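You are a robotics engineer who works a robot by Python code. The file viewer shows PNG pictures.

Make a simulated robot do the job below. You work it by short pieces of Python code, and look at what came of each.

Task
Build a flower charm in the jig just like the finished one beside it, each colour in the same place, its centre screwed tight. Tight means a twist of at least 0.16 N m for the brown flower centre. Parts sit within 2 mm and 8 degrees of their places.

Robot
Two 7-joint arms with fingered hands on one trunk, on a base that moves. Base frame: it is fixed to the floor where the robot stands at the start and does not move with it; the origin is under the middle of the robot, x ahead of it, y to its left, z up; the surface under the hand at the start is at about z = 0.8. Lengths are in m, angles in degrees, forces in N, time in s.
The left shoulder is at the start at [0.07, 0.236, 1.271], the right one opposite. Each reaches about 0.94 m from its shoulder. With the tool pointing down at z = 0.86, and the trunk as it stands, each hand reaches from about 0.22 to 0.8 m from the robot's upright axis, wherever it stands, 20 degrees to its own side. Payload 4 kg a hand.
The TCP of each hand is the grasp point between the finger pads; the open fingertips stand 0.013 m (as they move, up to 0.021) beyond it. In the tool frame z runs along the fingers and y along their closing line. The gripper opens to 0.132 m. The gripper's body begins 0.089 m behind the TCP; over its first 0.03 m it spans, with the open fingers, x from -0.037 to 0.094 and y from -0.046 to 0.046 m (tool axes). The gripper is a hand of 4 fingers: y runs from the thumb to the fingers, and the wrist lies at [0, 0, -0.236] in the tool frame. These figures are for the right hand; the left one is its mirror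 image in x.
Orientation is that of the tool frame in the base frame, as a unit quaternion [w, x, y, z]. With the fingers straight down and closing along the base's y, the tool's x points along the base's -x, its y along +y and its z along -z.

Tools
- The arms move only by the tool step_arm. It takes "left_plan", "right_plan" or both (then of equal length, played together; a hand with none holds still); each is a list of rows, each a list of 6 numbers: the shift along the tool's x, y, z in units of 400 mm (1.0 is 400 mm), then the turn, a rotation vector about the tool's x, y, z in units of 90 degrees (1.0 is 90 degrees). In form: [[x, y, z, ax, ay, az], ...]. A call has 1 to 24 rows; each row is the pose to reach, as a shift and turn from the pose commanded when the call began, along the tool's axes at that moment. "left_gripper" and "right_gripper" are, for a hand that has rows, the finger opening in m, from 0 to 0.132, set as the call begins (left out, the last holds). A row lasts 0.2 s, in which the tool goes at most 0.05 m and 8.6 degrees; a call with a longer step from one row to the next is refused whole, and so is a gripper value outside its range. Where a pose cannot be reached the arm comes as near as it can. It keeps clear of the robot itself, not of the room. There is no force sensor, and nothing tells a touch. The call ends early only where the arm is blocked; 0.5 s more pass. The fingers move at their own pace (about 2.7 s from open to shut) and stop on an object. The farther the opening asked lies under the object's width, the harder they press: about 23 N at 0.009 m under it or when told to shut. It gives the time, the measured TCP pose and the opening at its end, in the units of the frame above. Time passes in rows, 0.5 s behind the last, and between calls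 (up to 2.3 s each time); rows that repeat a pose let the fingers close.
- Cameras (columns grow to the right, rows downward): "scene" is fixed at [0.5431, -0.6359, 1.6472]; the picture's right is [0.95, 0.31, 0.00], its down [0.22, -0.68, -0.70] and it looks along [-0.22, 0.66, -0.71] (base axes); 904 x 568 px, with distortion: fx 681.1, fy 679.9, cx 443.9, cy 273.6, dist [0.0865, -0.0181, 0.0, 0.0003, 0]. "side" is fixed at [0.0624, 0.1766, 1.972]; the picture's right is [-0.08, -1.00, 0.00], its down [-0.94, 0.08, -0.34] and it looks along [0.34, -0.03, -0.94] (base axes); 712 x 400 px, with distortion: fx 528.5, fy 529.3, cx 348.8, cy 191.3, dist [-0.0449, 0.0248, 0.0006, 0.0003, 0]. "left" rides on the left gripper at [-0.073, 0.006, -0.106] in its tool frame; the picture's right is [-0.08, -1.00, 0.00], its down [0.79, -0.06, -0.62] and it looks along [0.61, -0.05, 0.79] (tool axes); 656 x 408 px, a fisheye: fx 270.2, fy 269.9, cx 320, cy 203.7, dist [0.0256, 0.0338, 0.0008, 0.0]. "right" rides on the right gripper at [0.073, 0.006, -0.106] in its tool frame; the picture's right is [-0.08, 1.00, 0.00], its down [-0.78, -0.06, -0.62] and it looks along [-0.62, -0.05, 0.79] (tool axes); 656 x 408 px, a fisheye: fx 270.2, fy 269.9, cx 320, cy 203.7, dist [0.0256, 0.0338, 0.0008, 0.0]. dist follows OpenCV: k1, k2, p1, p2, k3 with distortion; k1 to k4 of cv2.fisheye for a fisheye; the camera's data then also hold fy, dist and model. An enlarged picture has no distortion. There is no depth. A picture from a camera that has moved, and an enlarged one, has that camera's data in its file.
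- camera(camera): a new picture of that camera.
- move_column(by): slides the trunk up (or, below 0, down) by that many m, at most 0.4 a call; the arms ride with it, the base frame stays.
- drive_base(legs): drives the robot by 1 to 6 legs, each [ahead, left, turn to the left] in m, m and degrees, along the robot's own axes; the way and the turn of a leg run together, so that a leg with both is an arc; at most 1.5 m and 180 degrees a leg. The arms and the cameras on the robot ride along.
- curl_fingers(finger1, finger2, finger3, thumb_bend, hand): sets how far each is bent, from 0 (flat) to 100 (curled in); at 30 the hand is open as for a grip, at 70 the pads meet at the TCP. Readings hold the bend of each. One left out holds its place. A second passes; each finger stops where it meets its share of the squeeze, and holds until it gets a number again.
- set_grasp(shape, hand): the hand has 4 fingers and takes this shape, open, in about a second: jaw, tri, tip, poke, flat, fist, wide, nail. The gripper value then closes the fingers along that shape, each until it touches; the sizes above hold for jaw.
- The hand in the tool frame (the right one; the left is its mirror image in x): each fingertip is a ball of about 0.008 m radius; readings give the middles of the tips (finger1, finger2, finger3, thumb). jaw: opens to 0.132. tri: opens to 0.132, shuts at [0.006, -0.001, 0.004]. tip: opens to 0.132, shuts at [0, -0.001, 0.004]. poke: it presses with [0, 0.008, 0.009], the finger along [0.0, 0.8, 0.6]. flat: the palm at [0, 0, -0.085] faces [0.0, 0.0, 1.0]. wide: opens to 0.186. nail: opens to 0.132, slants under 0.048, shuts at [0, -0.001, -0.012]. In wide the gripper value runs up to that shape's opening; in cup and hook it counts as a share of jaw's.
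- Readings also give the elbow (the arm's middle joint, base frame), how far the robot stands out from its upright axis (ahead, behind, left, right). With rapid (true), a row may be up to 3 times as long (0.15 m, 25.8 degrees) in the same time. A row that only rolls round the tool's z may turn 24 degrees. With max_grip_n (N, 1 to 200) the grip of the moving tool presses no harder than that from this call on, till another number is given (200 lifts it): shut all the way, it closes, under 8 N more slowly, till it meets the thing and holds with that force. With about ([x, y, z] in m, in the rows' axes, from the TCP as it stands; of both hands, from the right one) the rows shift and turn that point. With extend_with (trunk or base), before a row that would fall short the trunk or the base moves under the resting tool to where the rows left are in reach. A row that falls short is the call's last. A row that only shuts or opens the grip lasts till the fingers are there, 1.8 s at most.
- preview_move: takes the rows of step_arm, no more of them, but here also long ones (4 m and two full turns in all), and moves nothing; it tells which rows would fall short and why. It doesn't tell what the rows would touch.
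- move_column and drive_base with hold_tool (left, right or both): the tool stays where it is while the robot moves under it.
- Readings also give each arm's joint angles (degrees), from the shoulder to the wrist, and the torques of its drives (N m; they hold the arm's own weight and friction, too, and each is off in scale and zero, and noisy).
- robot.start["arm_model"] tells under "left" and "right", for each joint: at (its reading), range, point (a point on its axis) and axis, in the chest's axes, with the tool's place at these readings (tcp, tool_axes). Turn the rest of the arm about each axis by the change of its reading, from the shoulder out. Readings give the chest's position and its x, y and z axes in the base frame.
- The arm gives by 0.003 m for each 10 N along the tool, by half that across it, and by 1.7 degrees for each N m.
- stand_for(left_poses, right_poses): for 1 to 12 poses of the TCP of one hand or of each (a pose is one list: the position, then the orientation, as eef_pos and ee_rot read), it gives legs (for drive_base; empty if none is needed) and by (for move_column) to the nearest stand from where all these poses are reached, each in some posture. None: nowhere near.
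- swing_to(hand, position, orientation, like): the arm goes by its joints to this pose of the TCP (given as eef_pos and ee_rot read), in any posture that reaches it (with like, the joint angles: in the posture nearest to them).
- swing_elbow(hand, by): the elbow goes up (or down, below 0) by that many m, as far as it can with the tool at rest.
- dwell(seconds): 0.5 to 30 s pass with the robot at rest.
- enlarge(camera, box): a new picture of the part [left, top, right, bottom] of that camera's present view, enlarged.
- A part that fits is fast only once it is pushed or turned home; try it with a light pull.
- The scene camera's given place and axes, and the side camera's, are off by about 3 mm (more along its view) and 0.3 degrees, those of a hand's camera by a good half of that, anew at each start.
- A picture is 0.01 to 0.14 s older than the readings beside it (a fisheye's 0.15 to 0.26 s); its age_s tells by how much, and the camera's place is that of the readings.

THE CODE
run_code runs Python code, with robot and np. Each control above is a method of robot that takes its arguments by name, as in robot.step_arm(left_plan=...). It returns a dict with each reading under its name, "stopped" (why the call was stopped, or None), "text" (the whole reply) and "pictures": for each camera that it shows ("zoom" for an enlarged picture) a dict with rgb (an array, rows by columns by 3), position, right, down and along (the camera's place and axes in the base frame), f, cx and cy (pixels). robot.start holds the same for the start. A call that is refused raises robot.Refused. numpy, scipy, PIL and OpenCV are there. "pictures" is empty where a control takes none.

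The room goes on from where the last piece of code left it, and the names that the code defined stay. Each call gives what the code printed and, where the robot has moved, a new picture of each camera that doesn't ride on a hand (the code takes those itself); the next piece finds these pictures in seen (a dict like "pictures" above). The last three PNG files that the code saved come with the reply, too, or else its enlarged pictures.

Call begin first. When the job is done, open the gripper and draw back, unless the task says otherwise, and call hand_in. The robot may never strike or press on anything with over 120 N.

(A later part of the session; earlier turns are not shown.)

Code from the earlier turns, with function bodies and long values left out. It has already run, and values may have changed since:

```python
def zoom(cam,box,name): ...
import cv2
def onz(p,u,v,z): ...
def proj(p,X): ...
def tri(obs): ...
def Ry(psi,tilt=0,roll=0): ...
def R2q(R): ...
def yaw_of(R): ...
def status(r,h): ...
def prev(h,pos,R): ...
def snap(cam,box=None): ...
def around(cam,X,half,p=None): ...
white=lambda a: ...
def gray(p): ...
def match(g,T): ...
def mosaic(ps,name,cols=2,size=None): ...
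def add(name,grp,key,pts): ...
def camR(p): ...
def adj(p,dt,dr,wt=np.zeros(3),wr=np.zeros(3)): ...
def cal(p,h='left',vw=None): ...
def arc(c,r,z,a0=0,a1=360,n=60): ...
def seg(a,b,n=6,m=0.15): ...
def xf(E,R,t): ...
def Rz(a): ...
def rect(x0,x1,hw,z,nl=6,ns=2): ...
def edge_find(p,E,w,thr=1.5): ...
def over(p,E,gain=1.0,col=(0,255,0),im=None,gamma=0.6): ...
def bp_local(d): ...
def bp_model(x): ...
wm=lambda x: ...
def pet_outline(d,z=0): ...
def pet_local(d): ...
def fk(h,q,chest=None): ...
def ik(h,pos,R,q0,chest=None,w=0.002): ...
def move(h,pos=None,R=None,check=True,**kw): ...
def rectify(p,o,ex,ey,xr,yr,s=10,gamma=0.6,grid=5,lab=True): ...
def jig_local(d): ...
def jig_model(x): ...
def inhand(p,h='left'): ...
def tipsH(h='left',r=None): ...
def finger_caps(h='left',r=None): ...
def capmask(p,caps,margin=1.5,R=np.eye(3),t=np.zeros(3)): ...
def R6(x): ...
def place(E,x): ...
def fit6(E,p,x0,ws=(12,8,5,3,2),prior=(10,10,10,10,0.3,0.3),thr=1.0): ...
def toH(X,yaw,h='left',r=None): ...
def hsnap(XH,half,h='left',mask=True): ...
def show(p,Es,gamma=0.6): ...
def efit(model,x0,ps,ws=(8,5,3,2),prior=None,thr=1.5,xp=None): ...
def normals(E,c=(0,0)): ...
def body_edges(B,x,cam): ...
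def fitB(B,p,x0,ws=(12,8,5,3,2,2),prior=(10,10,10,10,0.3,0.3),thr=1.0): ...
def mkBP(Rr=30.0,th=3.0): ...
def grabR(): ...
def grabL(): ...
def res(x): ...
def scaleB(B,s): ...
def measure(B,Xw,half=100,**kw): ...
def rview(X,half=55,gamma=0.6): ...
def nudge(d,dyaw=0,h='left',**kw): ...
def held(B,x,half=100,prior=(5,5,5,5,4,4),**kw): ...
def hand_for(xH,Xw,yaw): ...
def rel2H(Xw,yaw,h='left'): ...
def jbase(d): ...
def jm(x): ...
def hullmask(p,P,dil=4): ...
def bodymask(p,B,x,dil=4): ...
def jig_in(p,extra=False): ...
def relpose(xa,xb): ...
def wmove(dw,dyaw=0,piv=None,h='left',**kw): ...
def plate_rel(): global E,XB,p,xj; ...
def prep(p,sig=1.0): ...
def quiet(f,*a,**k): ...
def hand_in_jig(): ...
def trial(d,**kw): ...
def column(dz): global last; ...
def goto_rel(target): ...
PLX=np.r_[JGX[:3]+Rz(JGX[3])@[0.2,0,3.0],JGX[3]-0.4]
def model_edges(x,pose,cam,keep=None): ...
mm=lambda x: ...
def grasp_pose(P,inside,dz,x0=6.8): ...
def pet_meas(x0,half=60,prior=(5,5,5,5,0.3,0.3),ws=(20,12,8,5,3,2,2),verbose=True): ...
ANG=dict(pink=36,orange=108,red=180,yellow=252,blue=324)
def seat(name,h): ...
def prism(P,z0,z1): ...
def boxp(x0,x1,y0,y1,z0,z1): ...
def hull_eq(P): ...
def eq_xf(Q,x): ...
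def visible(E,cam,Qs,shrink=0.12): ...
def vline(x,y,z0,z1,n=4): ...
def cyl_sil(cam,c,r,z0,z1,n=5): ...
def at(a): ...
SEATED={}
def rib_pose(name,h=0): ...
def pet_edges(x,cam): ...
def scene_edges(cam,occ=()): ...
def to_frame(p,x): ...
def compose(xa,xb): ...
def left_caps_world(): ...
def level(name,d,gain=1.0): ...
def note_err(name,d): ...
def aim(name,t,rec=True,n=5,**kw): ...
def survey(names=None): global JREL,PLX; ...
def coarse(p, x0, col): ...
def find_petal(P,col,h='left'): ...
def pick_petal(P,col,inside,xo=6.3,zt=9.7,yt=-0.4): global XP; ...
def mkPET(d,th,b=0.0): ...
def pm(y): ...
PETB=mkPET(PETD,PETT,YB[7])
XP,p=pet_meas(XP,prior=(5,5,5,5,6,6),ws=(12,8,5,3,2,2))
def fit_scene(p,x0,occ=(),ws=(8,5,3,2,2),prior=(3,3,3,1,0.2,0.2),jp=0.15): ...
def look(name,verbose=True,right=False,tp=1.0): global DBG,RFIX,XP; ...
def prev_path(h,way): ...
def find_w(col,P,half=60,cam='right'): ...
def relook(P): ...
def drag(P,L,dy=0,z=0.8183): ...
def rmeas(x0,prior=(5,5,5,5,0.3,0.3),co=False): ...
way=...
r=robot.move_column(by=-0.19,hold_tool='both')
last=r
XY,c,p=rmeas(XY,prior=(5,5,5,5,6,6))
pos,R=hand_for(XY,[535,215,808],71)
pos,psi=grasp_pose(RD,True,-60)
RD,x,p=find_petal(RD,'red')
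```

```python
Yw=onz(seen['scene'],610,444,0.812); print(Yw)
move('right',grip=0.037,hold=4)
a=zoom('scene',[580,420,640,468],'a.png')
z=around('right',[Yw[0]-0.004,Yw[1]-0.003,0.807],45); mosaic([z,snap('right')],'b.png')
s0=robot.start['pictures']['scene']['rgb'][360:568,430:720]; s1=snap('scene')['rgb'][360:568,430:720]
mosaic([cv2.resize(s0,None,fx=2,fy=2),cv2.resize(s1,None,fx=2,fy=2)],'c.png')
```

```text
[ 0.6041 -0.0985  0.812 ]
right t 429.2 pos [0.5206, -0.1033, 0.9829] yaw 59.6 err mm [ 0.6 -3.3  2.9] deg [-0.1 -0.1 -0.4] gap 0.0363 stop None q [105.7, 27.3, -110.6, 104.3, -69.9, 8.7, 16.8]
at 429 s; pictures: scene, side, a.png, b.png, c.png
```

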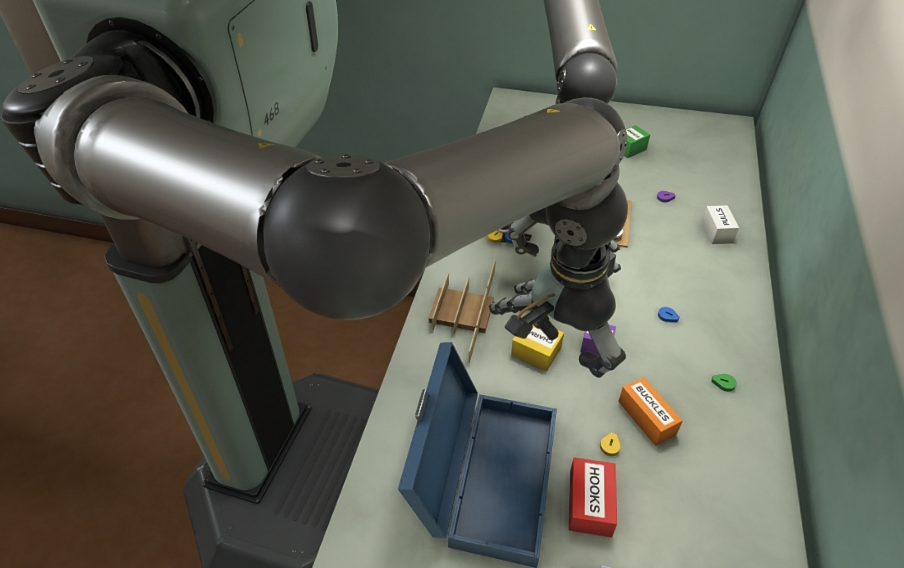

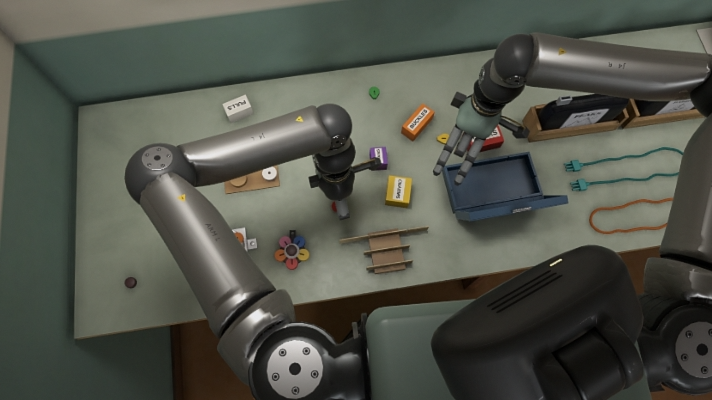

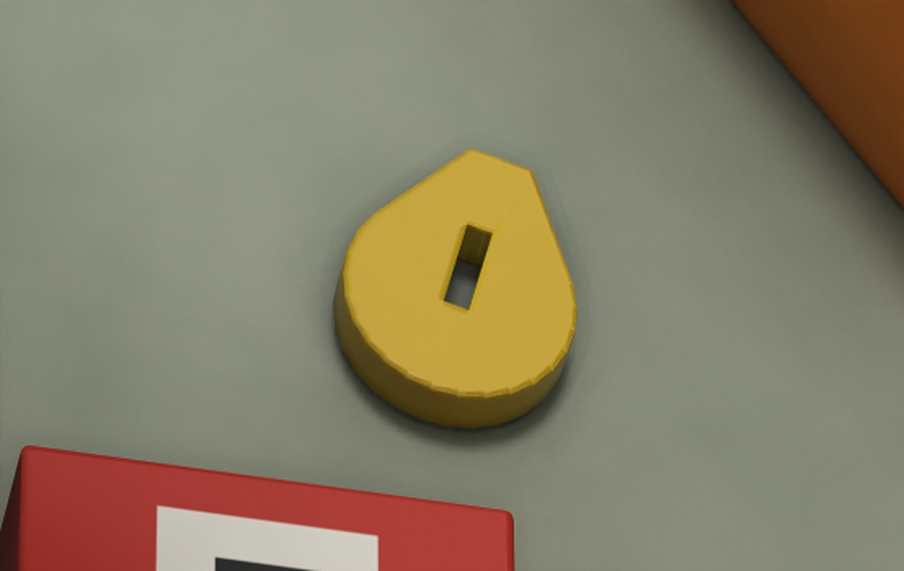

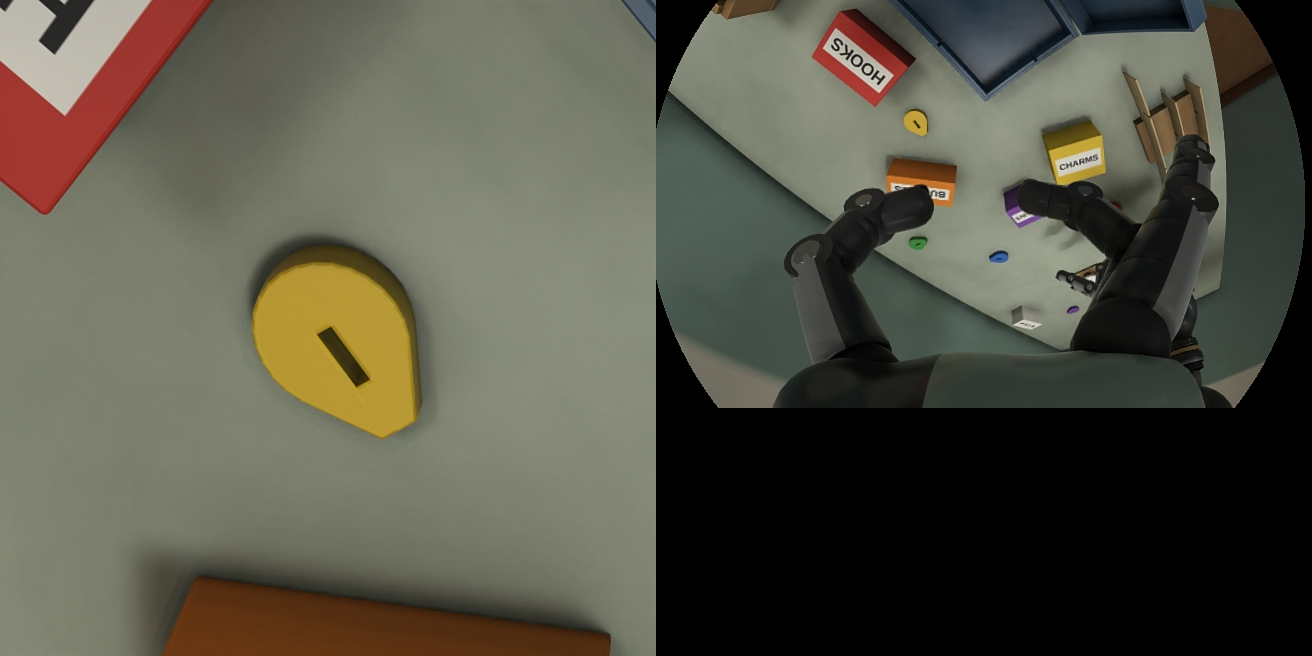

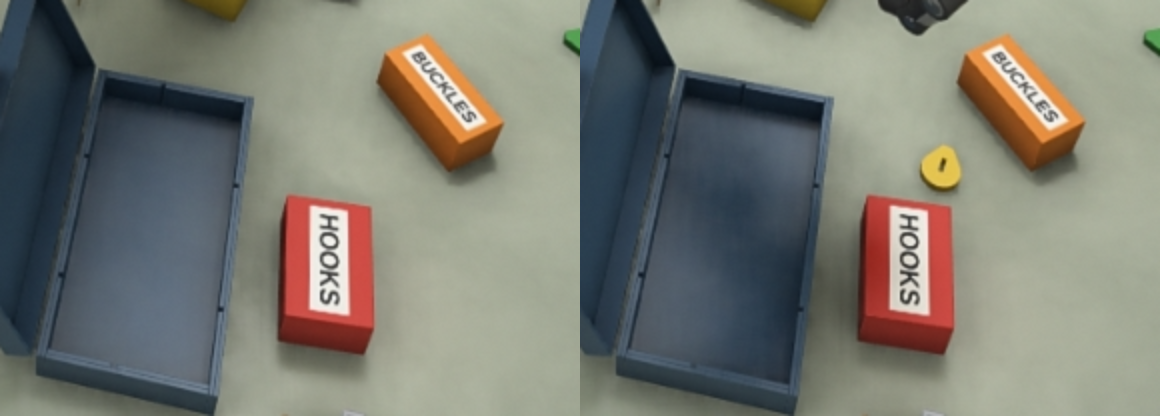

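```python
fl=cal(snap('left')); S0=robot.start['pictures']
print('slat top end',tri([(fl,448,186),(S0['scene'],494,262),(S0['side'],340,243)]))
print(prev('left',[0.4495,0.179,0.799],Ry(281.4)))
```

```text
slat top end (array([0.3603, 0.1744, 0.8307]), [1.16, 4.07, 4.16])
every row is in reach
left fingertips at the last pose, as now bent (base frame): [[0.555, 0.177, 0.809], [0.478, 0.185, 0.809], [0.546, 0.223, 0.809], [0.424, 0.174, 0.811]]
at 429 s; pictures: scene, side
```

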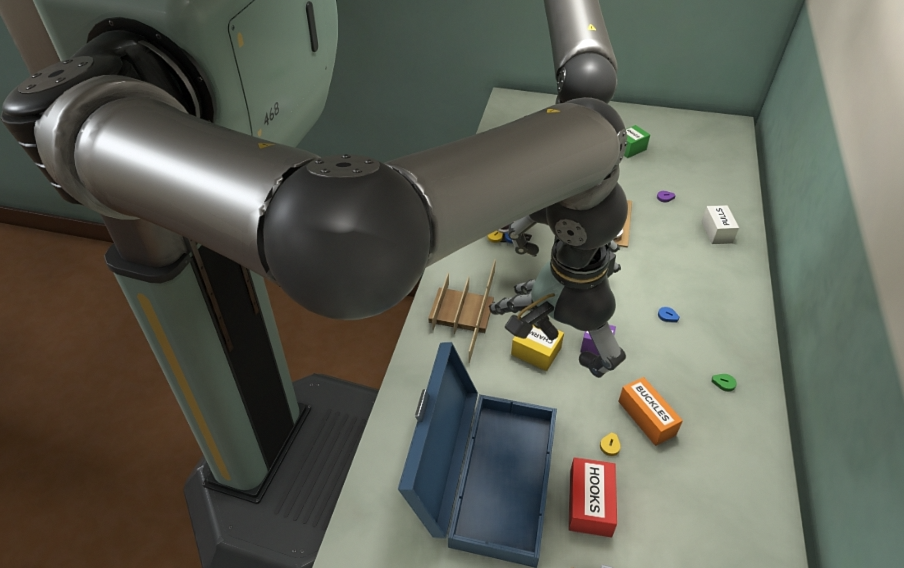

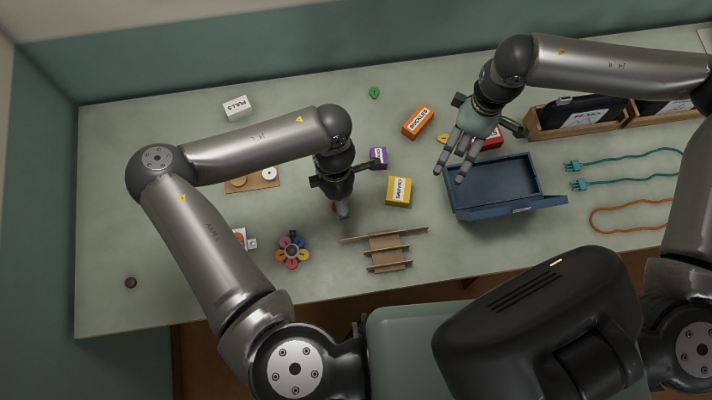

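```python
p=pick_petal(RD,'red',True,xo=7.2,zt=10.3)
mosaic([show(p,[body_edges(PETB,XP,p['position'])]),snap('left')],'a.png')
```

```text
red iou 0.99 [  11.7   -1.3   -7.5 -179.5   -0.     0.1] 71 88 world [ 449.5  167.6  810.1 -258.2]
petal [  6.71  -0.31   4.33 180.41   0.01   0.1 ] 86 66 0.41 [0.13 0.04 0.23 0.35 0.27 0.28]
petal [  7.69  -0.98  10.92 180.47   0.02   0.1 ] 87 73 0.41 [0.12 0.04 0.21 0.32 0.26 0.28]
petal [  9.23  -1.87   9.87 181.43  -3.69   1.42] 70 68 0.15 [0.14 0.05 0.29 0.35 0.57 0.49]
petal [  9.55  -2.57   9.63 182.72  -8.88   1.85] 70 61 0.1 [0.15 0.05 0.32 0.37 0.64 0.57]
left t 439.6 pos [0.4513, 0.1742, 0.812] yaw -78.6 err mm [ 2.8 -0.8 -2.1] deg [ 0.1 -0.1  0.1] gap 0.0201 stop None q [79.8, 37.5, -106.9, 106.4, -69.7, -14.5, 169.0]
[[ 22.5  92.4   4. ]
 [ -0.2  15.8  11.1]
 [-22.4  93.3   4.4]
 [  0.4 -21.8  11.8]]
at 440 s; pictures: scene, side, a.png
```

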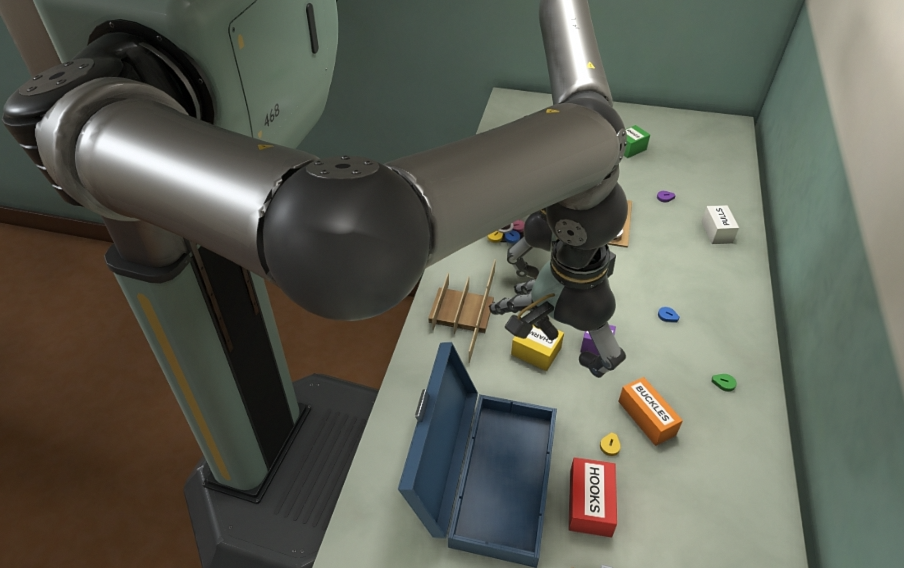

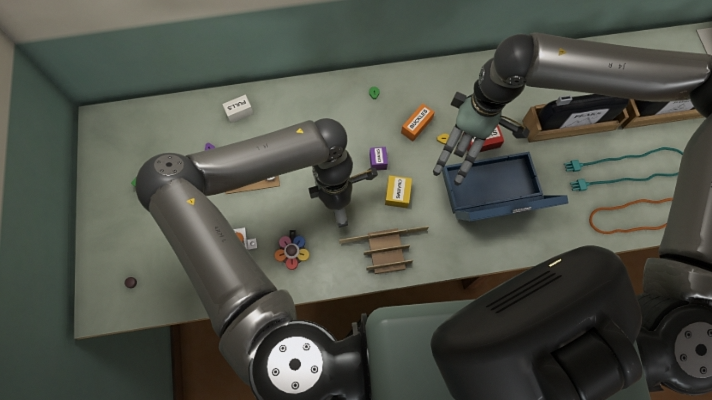

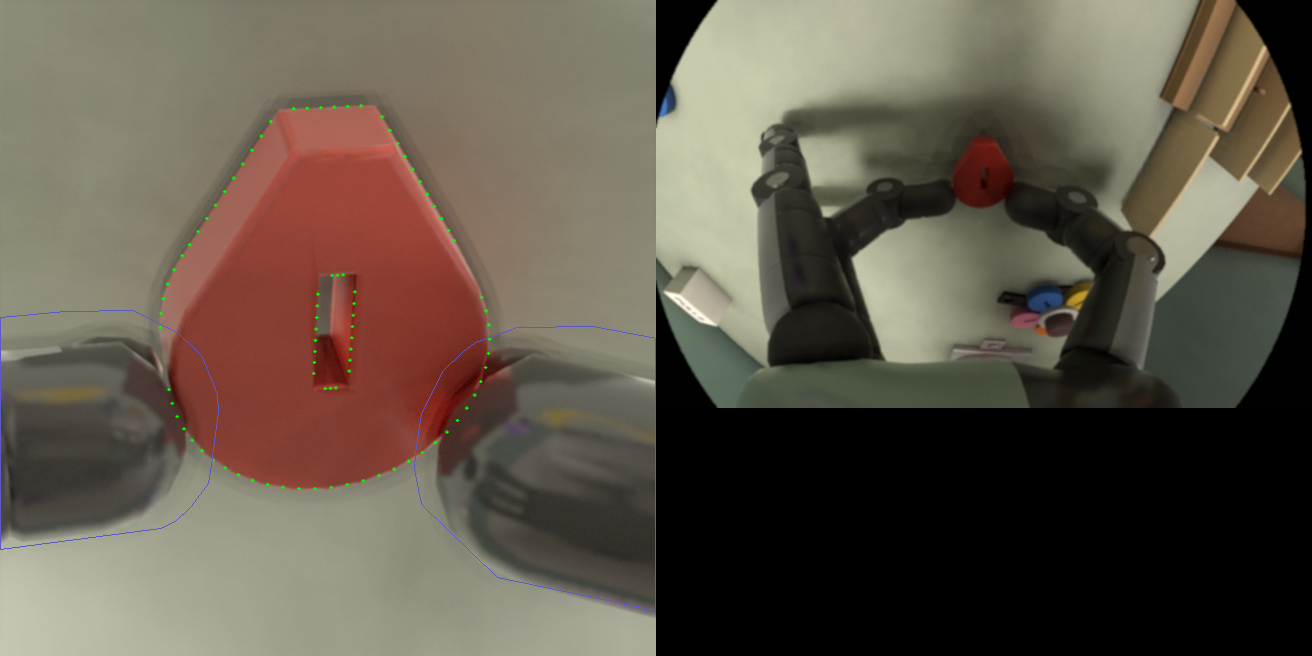

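```python
x1=XP.copy()
for i in range(2):
    last=robot.dwell(seconds=2); XP,p=pet_meas(XP,prior=(5,5,5,5,6,6),ws=(12,8,5,3,2,2)); print(last['left_finger_gap'])
assert np.linalg.norm(XP[:3]-x1[:3])<1.2
move('left',[0.46,0.22,0.85],Ry(265),step=0.012,rstep=4,verbose=False)
move('left',[0.45,0.33,0.875],Ry(225),step=0.02,rstep=6,verbose=False)
XP,p=pet_meas(XP,prior=(5,5,5,5,6,6),ws=(12,8,5,3,2,2))
pos,R=hand_for(XP,*seat('red',32)); move('left',pos,R,step=0.02,rstep=6)
XP,p=pet_meas(XP,prior=(5,5,5,5,6,6),ws=(12,8,5,3,2,2))
pos,R=hand_for(XP,*seat('red',17)); move('left',pos,R,step=0.008,hold=3)
d=look('red'); mosaic(DBG['ims'],'a.png')
```

```text
petal [  9.57  -2.58   9.67 182.72  -8.91   1.85] 70 63 0.16 [0.15 0.05 0.32 0.37 0.64 0.57]
0.0197
petal [  9.63  -2.32   9.17 182.48  -6.31   2.03] 70 62 0.13 [0.14 0.05 0.31 0.36 0.64 0.53]
0.0185
petal [  9.61  -2.57   9.17 182.39  -8.77   2.37] 71 66 0.19 [0.15 0.05 0.34 0.38 0.62 0.64]
left t 449.5 pos [0.4039, 0.4237, 0.8642] yaw -176.8 err mm [-0.9 -0.3 -2.5] deg [ 0.  -0.3  0.3] gap 0.0182 stop None q [90.9, 71.7, -114.5, 116.0, -73.3, -17.9, 46.7]
petal [  9.53  -2.51   8.62 182.3   -8.62   1.8 ] 72 67 0.22 [0.14 0.05 0.3  0.38 0.63 0.52]
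left t 450.5 pos [0.4048, 0.4225, 0.8502] yaw -177.0 err mm [ 0.2 -1.5 -2. ] deg [ 0.1 -0.4  0. ] gap 0.0182 stop None q [87.6, 70.4, -114.5, 113.5, -70.4, -18.7, 45.3]
slot bottom [-0.05  0.13 16.6 ] ang [0.2 0.4 0. ] | jig [ 0.05 -0.13 -0.2 ] inl 320 561 70 72 XP [   9.6   -2.5    8.7 -177.8   -8.4    2. ]
at 451 s; pictures: scene, side, a.png
```

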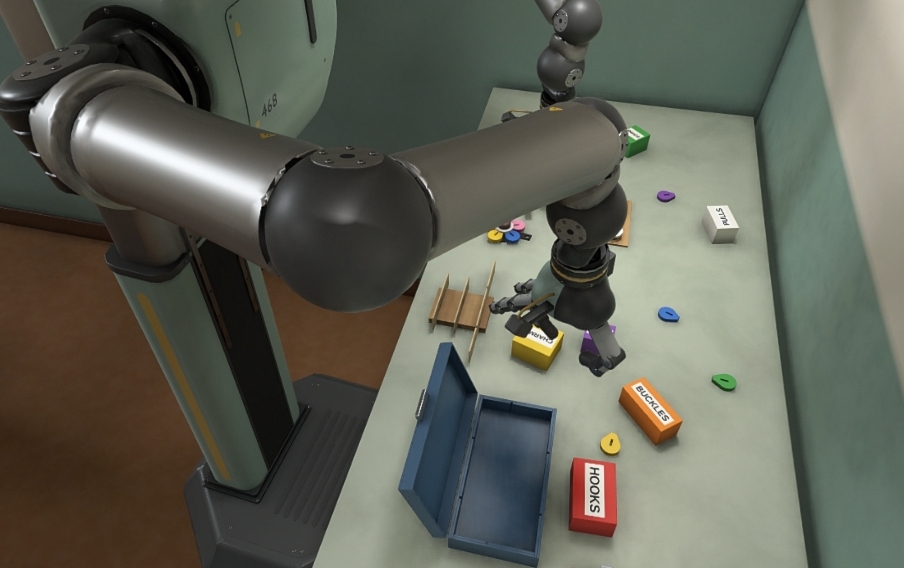

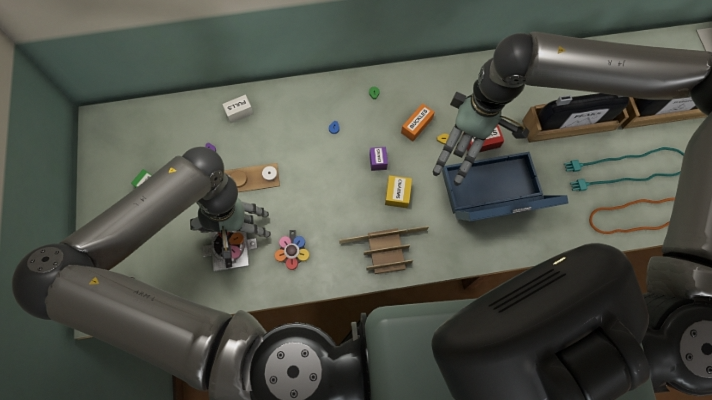

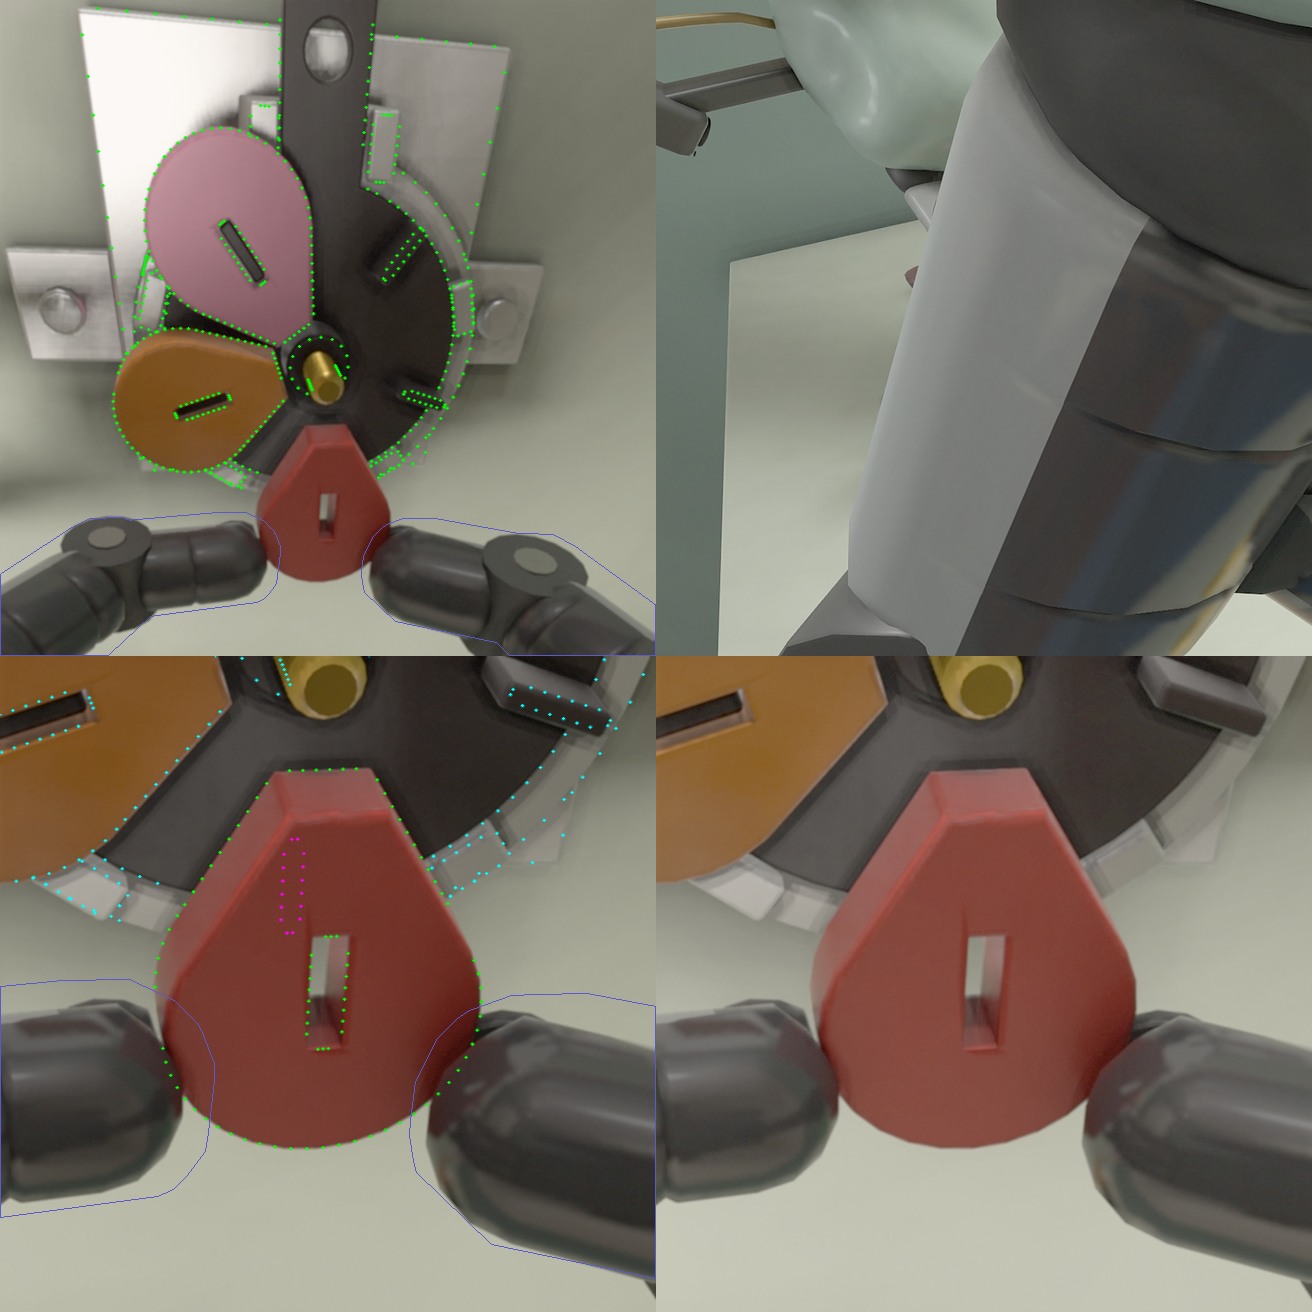

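```python
ER=[]; note_err('red',d)
for z in (11.5,8.6): d=aim('red',[0,0,z])
if max(abs(d[:2]))>0.7: d=aim('red',[0,0,7.8])
d=aim('red',[0,0,5.5],rec=False)
mosaic([DBG['ims'][0]]+DBG['ims'][2:],'a.png'); print(last['left_finger_gap'])
```

```text
[0, 0, 11.5] -> slot bottom [ 0.69  0.08 12.63] ang [0.1 0.3 0. ] | jig [ 0.04 -0.14 -0.24] inl 316 550 70 72 XP [   9.6   -2.5    8.8 -177.7   -8.5    2. ]
[0, 0, 8.6] -> slot bottom [0.33 0.4  9.36] ang [0.1 0.4 0. ] | jig [ 0.08 -0.14 -0.27] inl 321 544 67 70 XP [   9.6   -2.5    8.8 -177.8   -8.3    2. ]
[0, 0, 5.5] -> slot bottom [ 0.18 -0.06  5.68] ang [-0.1  1.6  2.5] | jig [-0.04 -0.13 -0.32] inl 338 528 56 67 XP [   9.4   -2.     9.1 -178.    -7.3    4.4]
0.0181
at 454 s; pictures: scene, side, a.png
```

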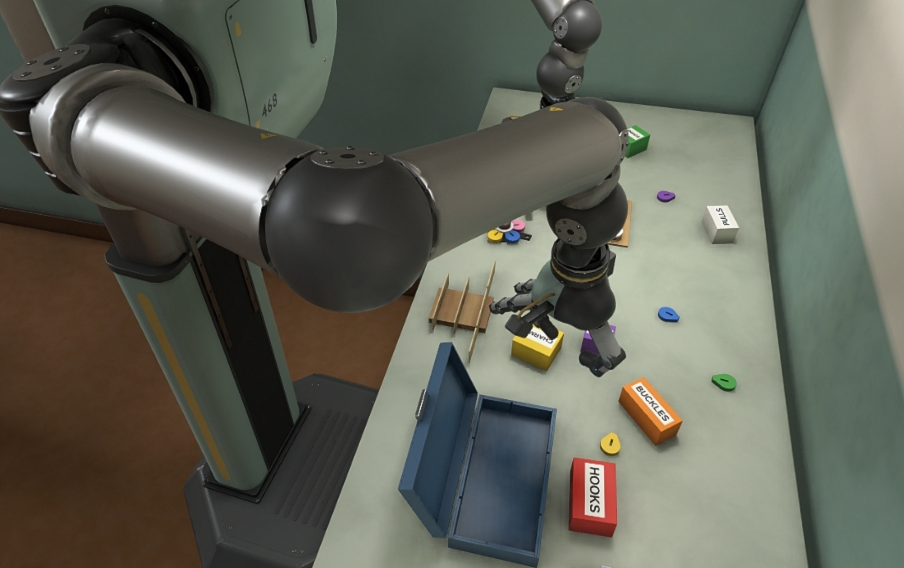

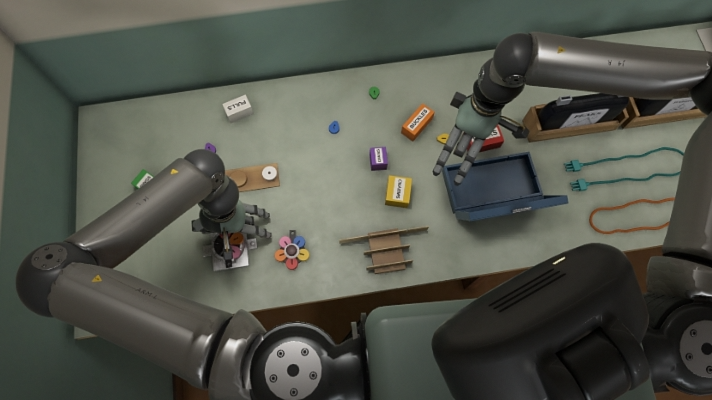

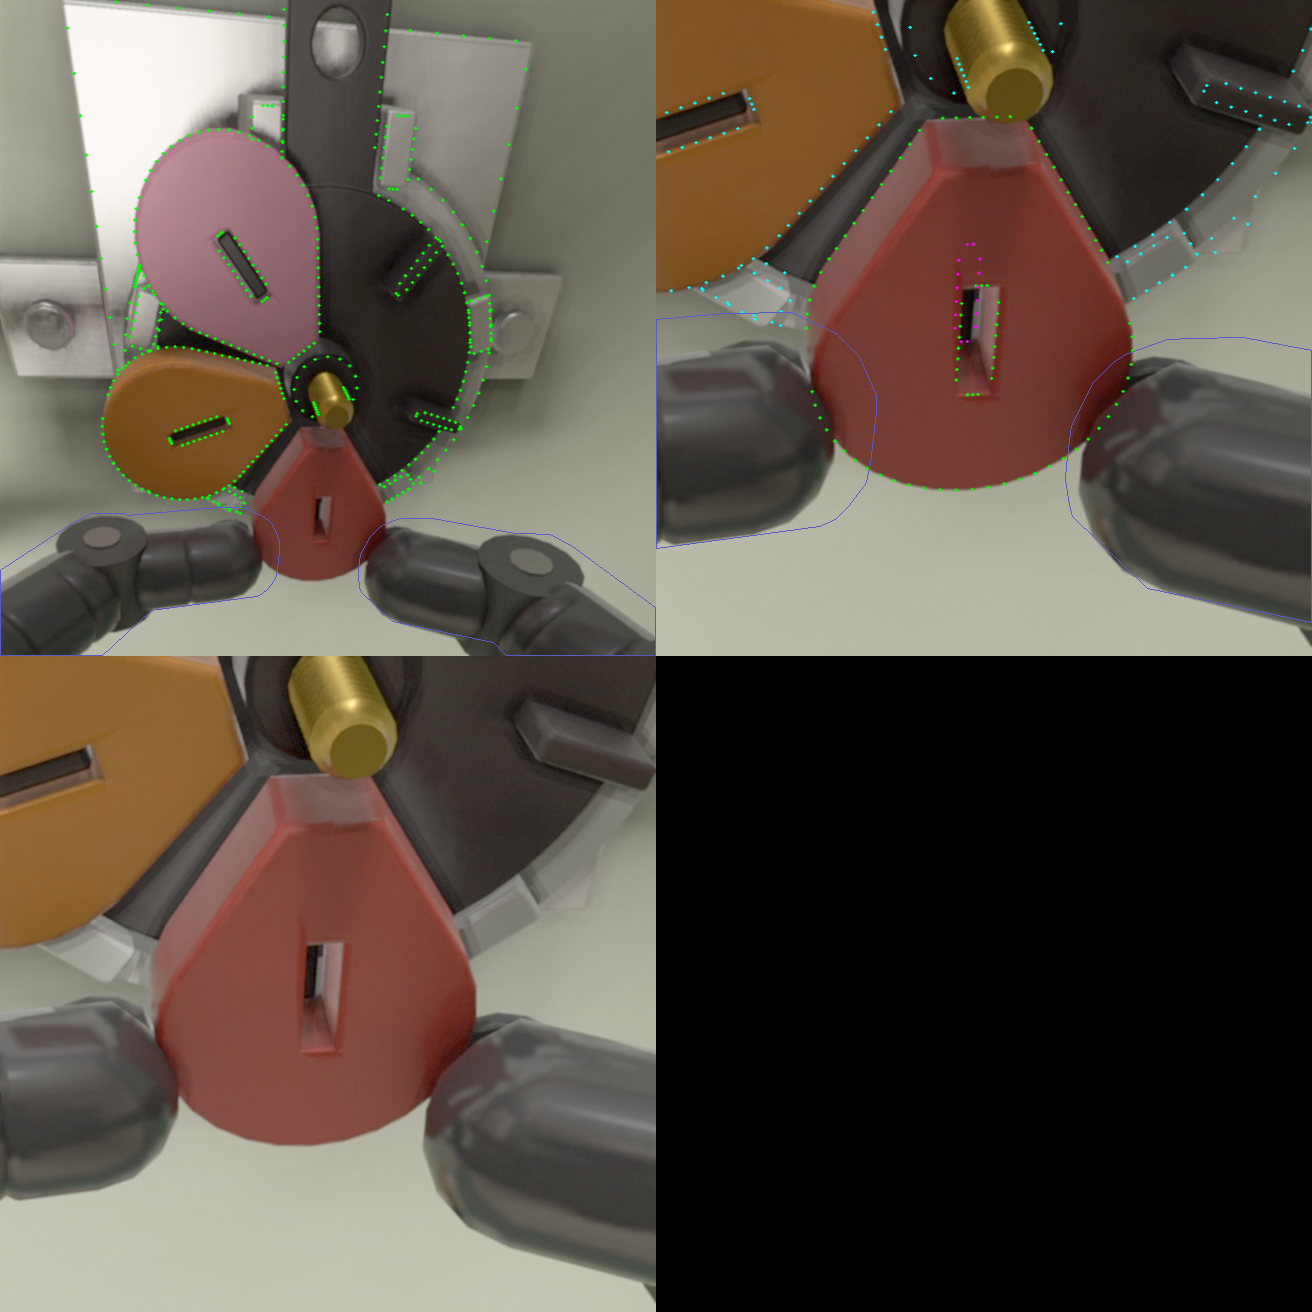

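```python
d=aim('red',[0,0,3.8],rec=False)
mosaic(DBG['ims'][2:],'a.png'); print(last['left_finger_gap'])
```

```text
[0, 0, 3.8] -> slot bottom [ 0.02 -0.16  5.02] ang [0.  2.1 2.8] | jig [ 0.03 -0.12 -0.38] inl 311 530 59 65 XP [   9.5   -1.8    9.5 -177.9   -6.7    4.7]
0.0185
at 455 s; pictures: scene, side, a.png
```

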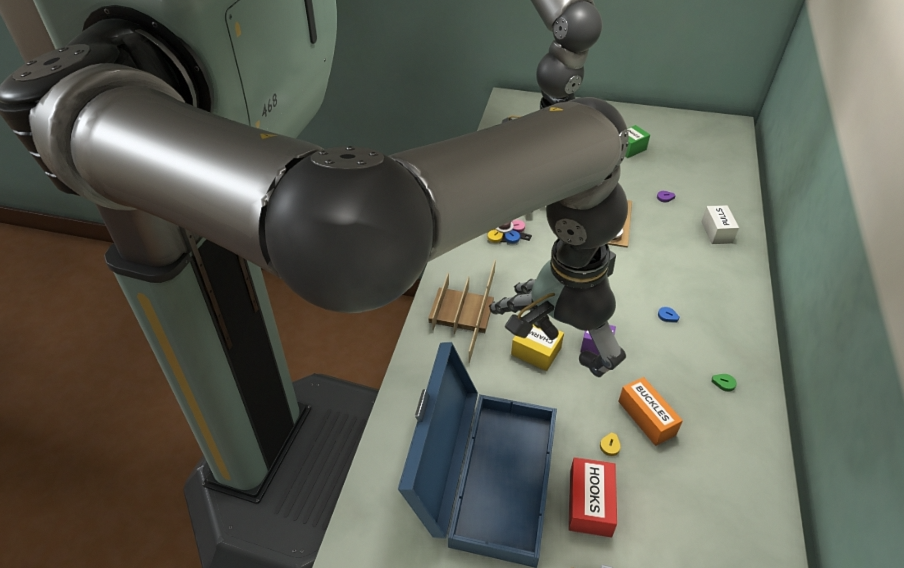

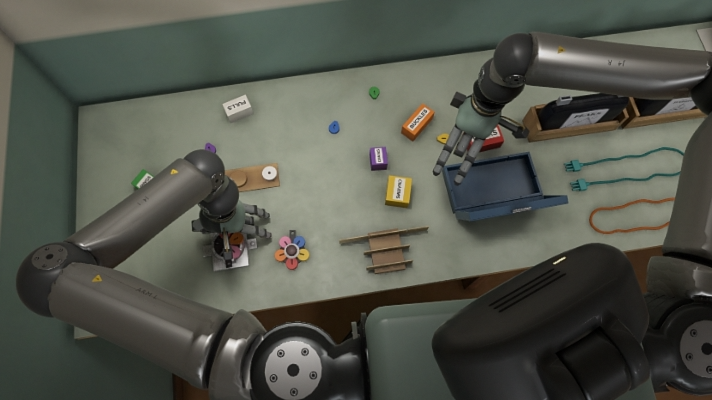

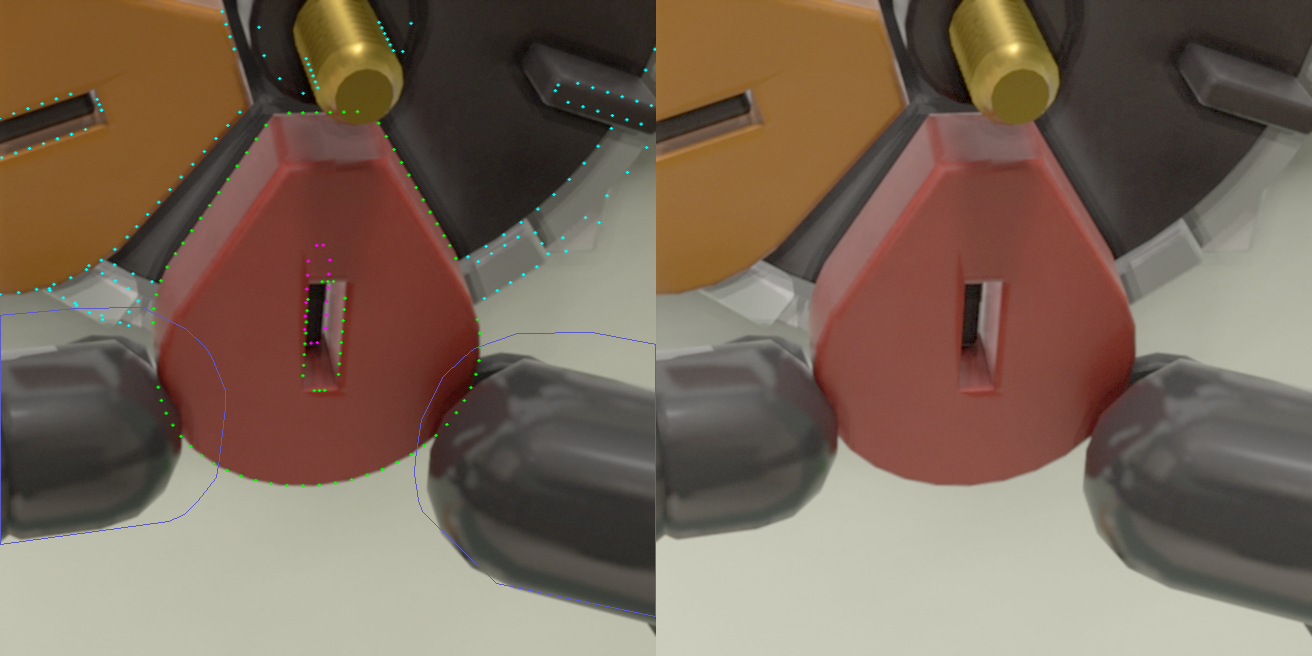

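```python
d=aim('red',[0,0.1,1.2],rec=False); a=DBG['ims'][3]
def release(name,psi):
    assert d[2]<4.0
    move('left',grip=0.029,hold=8,verbose=False); q=hsnap(XP,70)
    wmove(Rz(PLX[3]+ANG[name])@[0.7,0,4],step=0.002); wmove([0,0,20],step=0.004)
    SEATED[name]=rib_pose(name)
    move('left',[0.372,0.422,0.88],Ry(psi),grip=0.09,hold=8); return q
q=release('red',185)
mosaic([a,q,survey()[0]],'a.png')
```

```text
[0, 0.1, 1.2] -> slot bottom [-0.09 -0.17  2.15] ang [0.3 2.5 3.2] | jig [ 0.08 -0.11 -0.38] inl 287 511 62 64 XP [   9.7   -1.6    9.8 -177.7   -6.3    5.1]
left t 463.8 pos [0.3737, 0.4196, 0.8805] yaw -174.8 err mm [ 1.7 -2.4  0.5] deg [ 0.  -0.1  0.2] gap 0.087 stop None q [89.4, 80.8, -110.6, 118.4, -71.1, -10.3, 41.1]
JREL [-0.7  -0.03 -3.   -1.34  0.    0.  ] PLX [371.6 422.2 836.4 185.7] 404 564
orange [-0.22  0.06  0.16  0.02  0.    0.01] 84 88
pink [ 0.05 -0.02  0.18 -0.92 -0.11 -0.22] 87 88
red [-0.14 -0.15  0.05  1.45  0.08 -0.01] 74 88
at 464 s; pictures: scene, side, a.png
```

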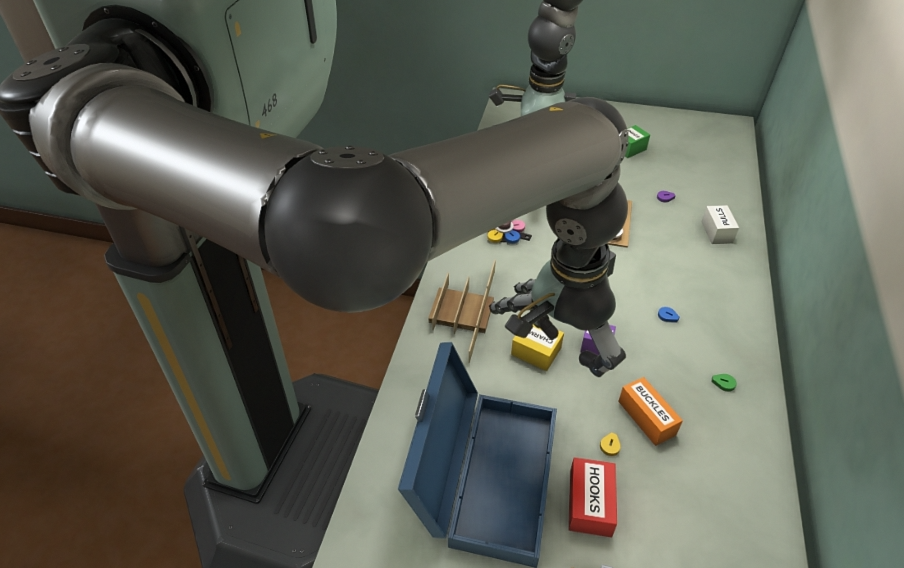

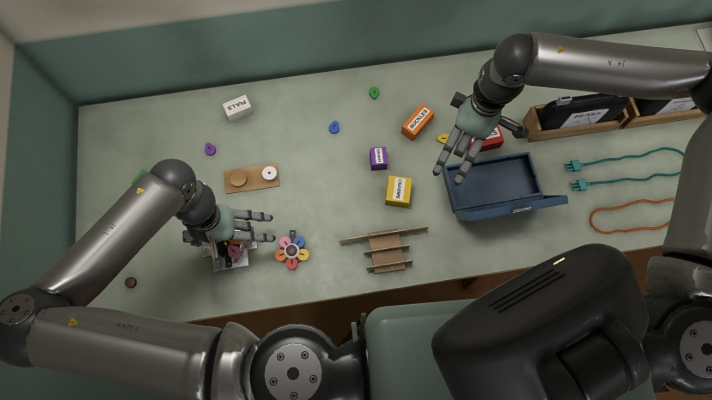

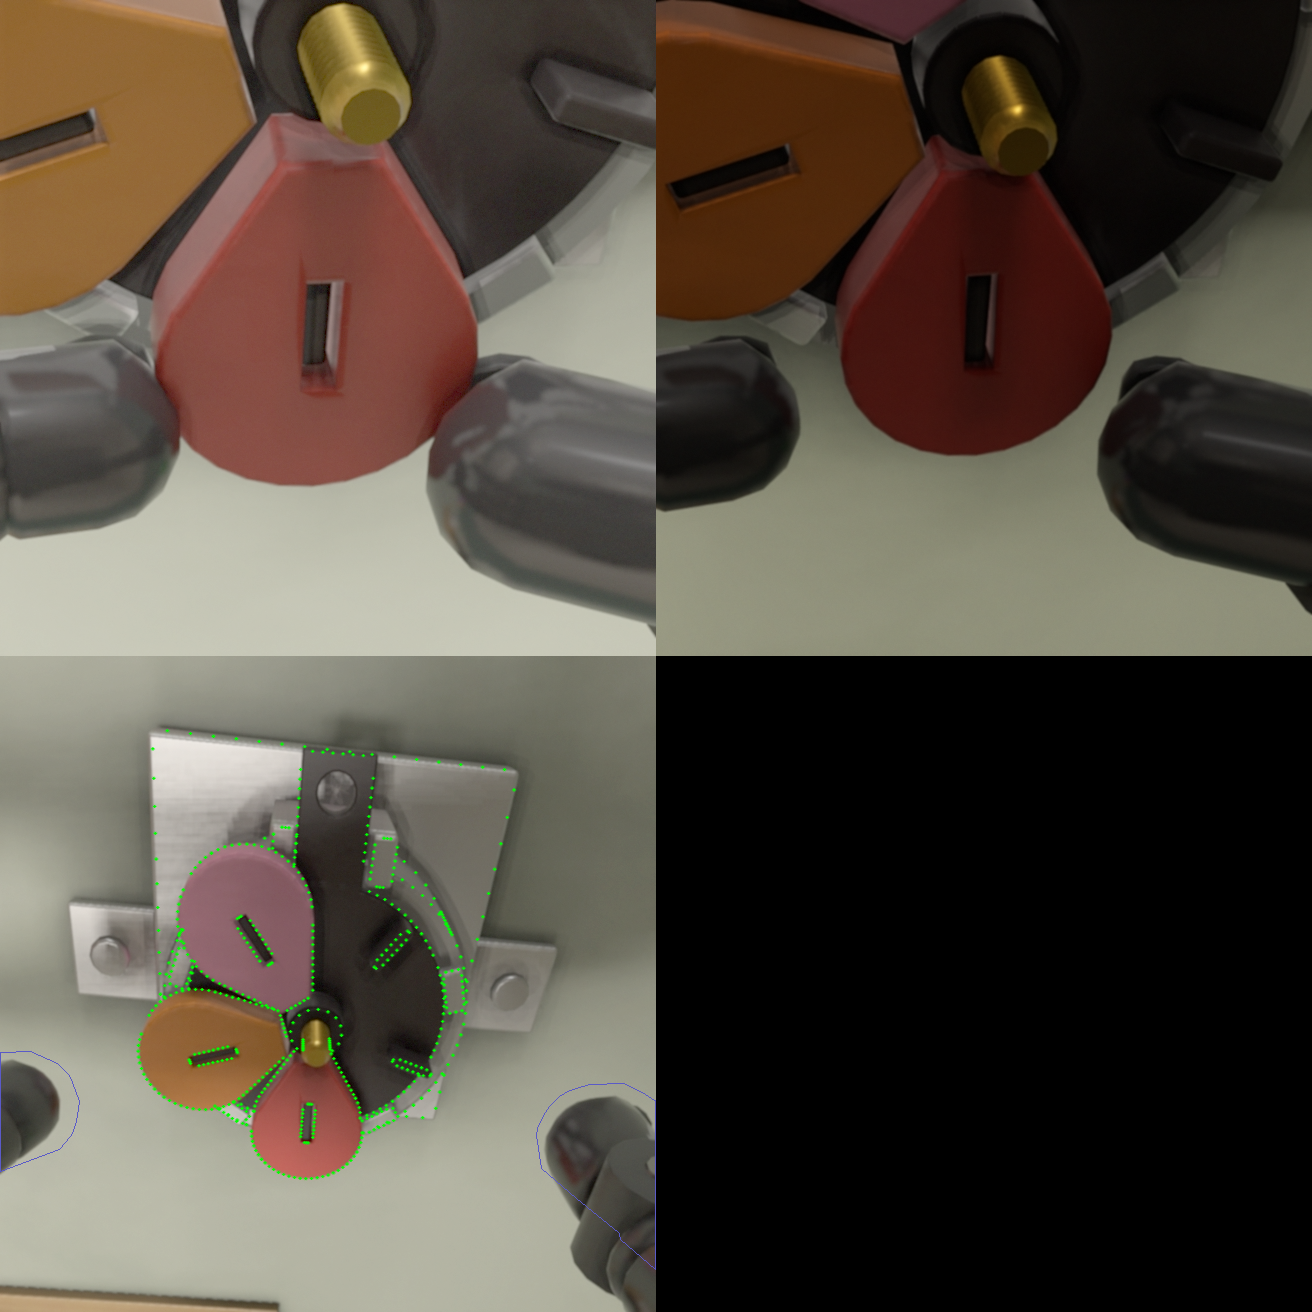

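```python
BL=np.array([653,162,809,165.])
move('left',[0.50,0.35,0.92],Ry(170),grip=0.037,verbose=False)
pos,psi=grasp_pose(BL,False,-65); move('left',pos,Ry(psi),hold=3)
BL,x,p=find_petal(BL,'blue'); fl=cal(snap('left'))
pos,psi=grasp_pose(BL,False,10); print(prev('left',pos,Ry(psi)))
box=np.array([[581,83,835],[579,47,835],[581,83,802],[579,47,802],[537,85,835],[535,48,835]],float)
ft=np.array([pos*1000+Rz(psi)@v for v in [(23,102,2),(-23,102,2),(31,102,2)]])
im=cv2.resize(over(fl,np.c_[box,box*0]),None,fx=2,fy=2); print(ft)
for u,v in proj(fl,ft*1e-3): cv2.circle(im,(int(2*u),int(2*v)),4,(255,0,0),-1)
mosaic([im],'a.png',cols=1)
```

```text
left t 468.7 pos [0.649, 0.1616, 0.8736] yaw 165.4 err mm [ 2.9 -0.9 -0.4] deg [-0.   0.   0.4] gap 0.0381 stop None q [89.0, 15.8, -112.4, 58.4, -69.8, 10.6, 30.2]
blue iou 0.96 [ -6.1  -1.9 -65.9  -3.5  -0.   -0. ] 79 83 world [652.5 162.8 808.1 161.5]
every row is in reach
left fingertips at the last pose, as now bent (base frame): [[0.594, 0.075, 0.809], [0.639, 0.139, 0.809], [0.638, 0.062, 0.809], [0.656, 0.191, 0.811]]
[[591.426   74.2546 800.11  ]
 [635.0508  59.6643 800.11  ]
 [583.8391  76.792  800.11  ]]
at 469 s; pictures: scene, side, a.png
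```

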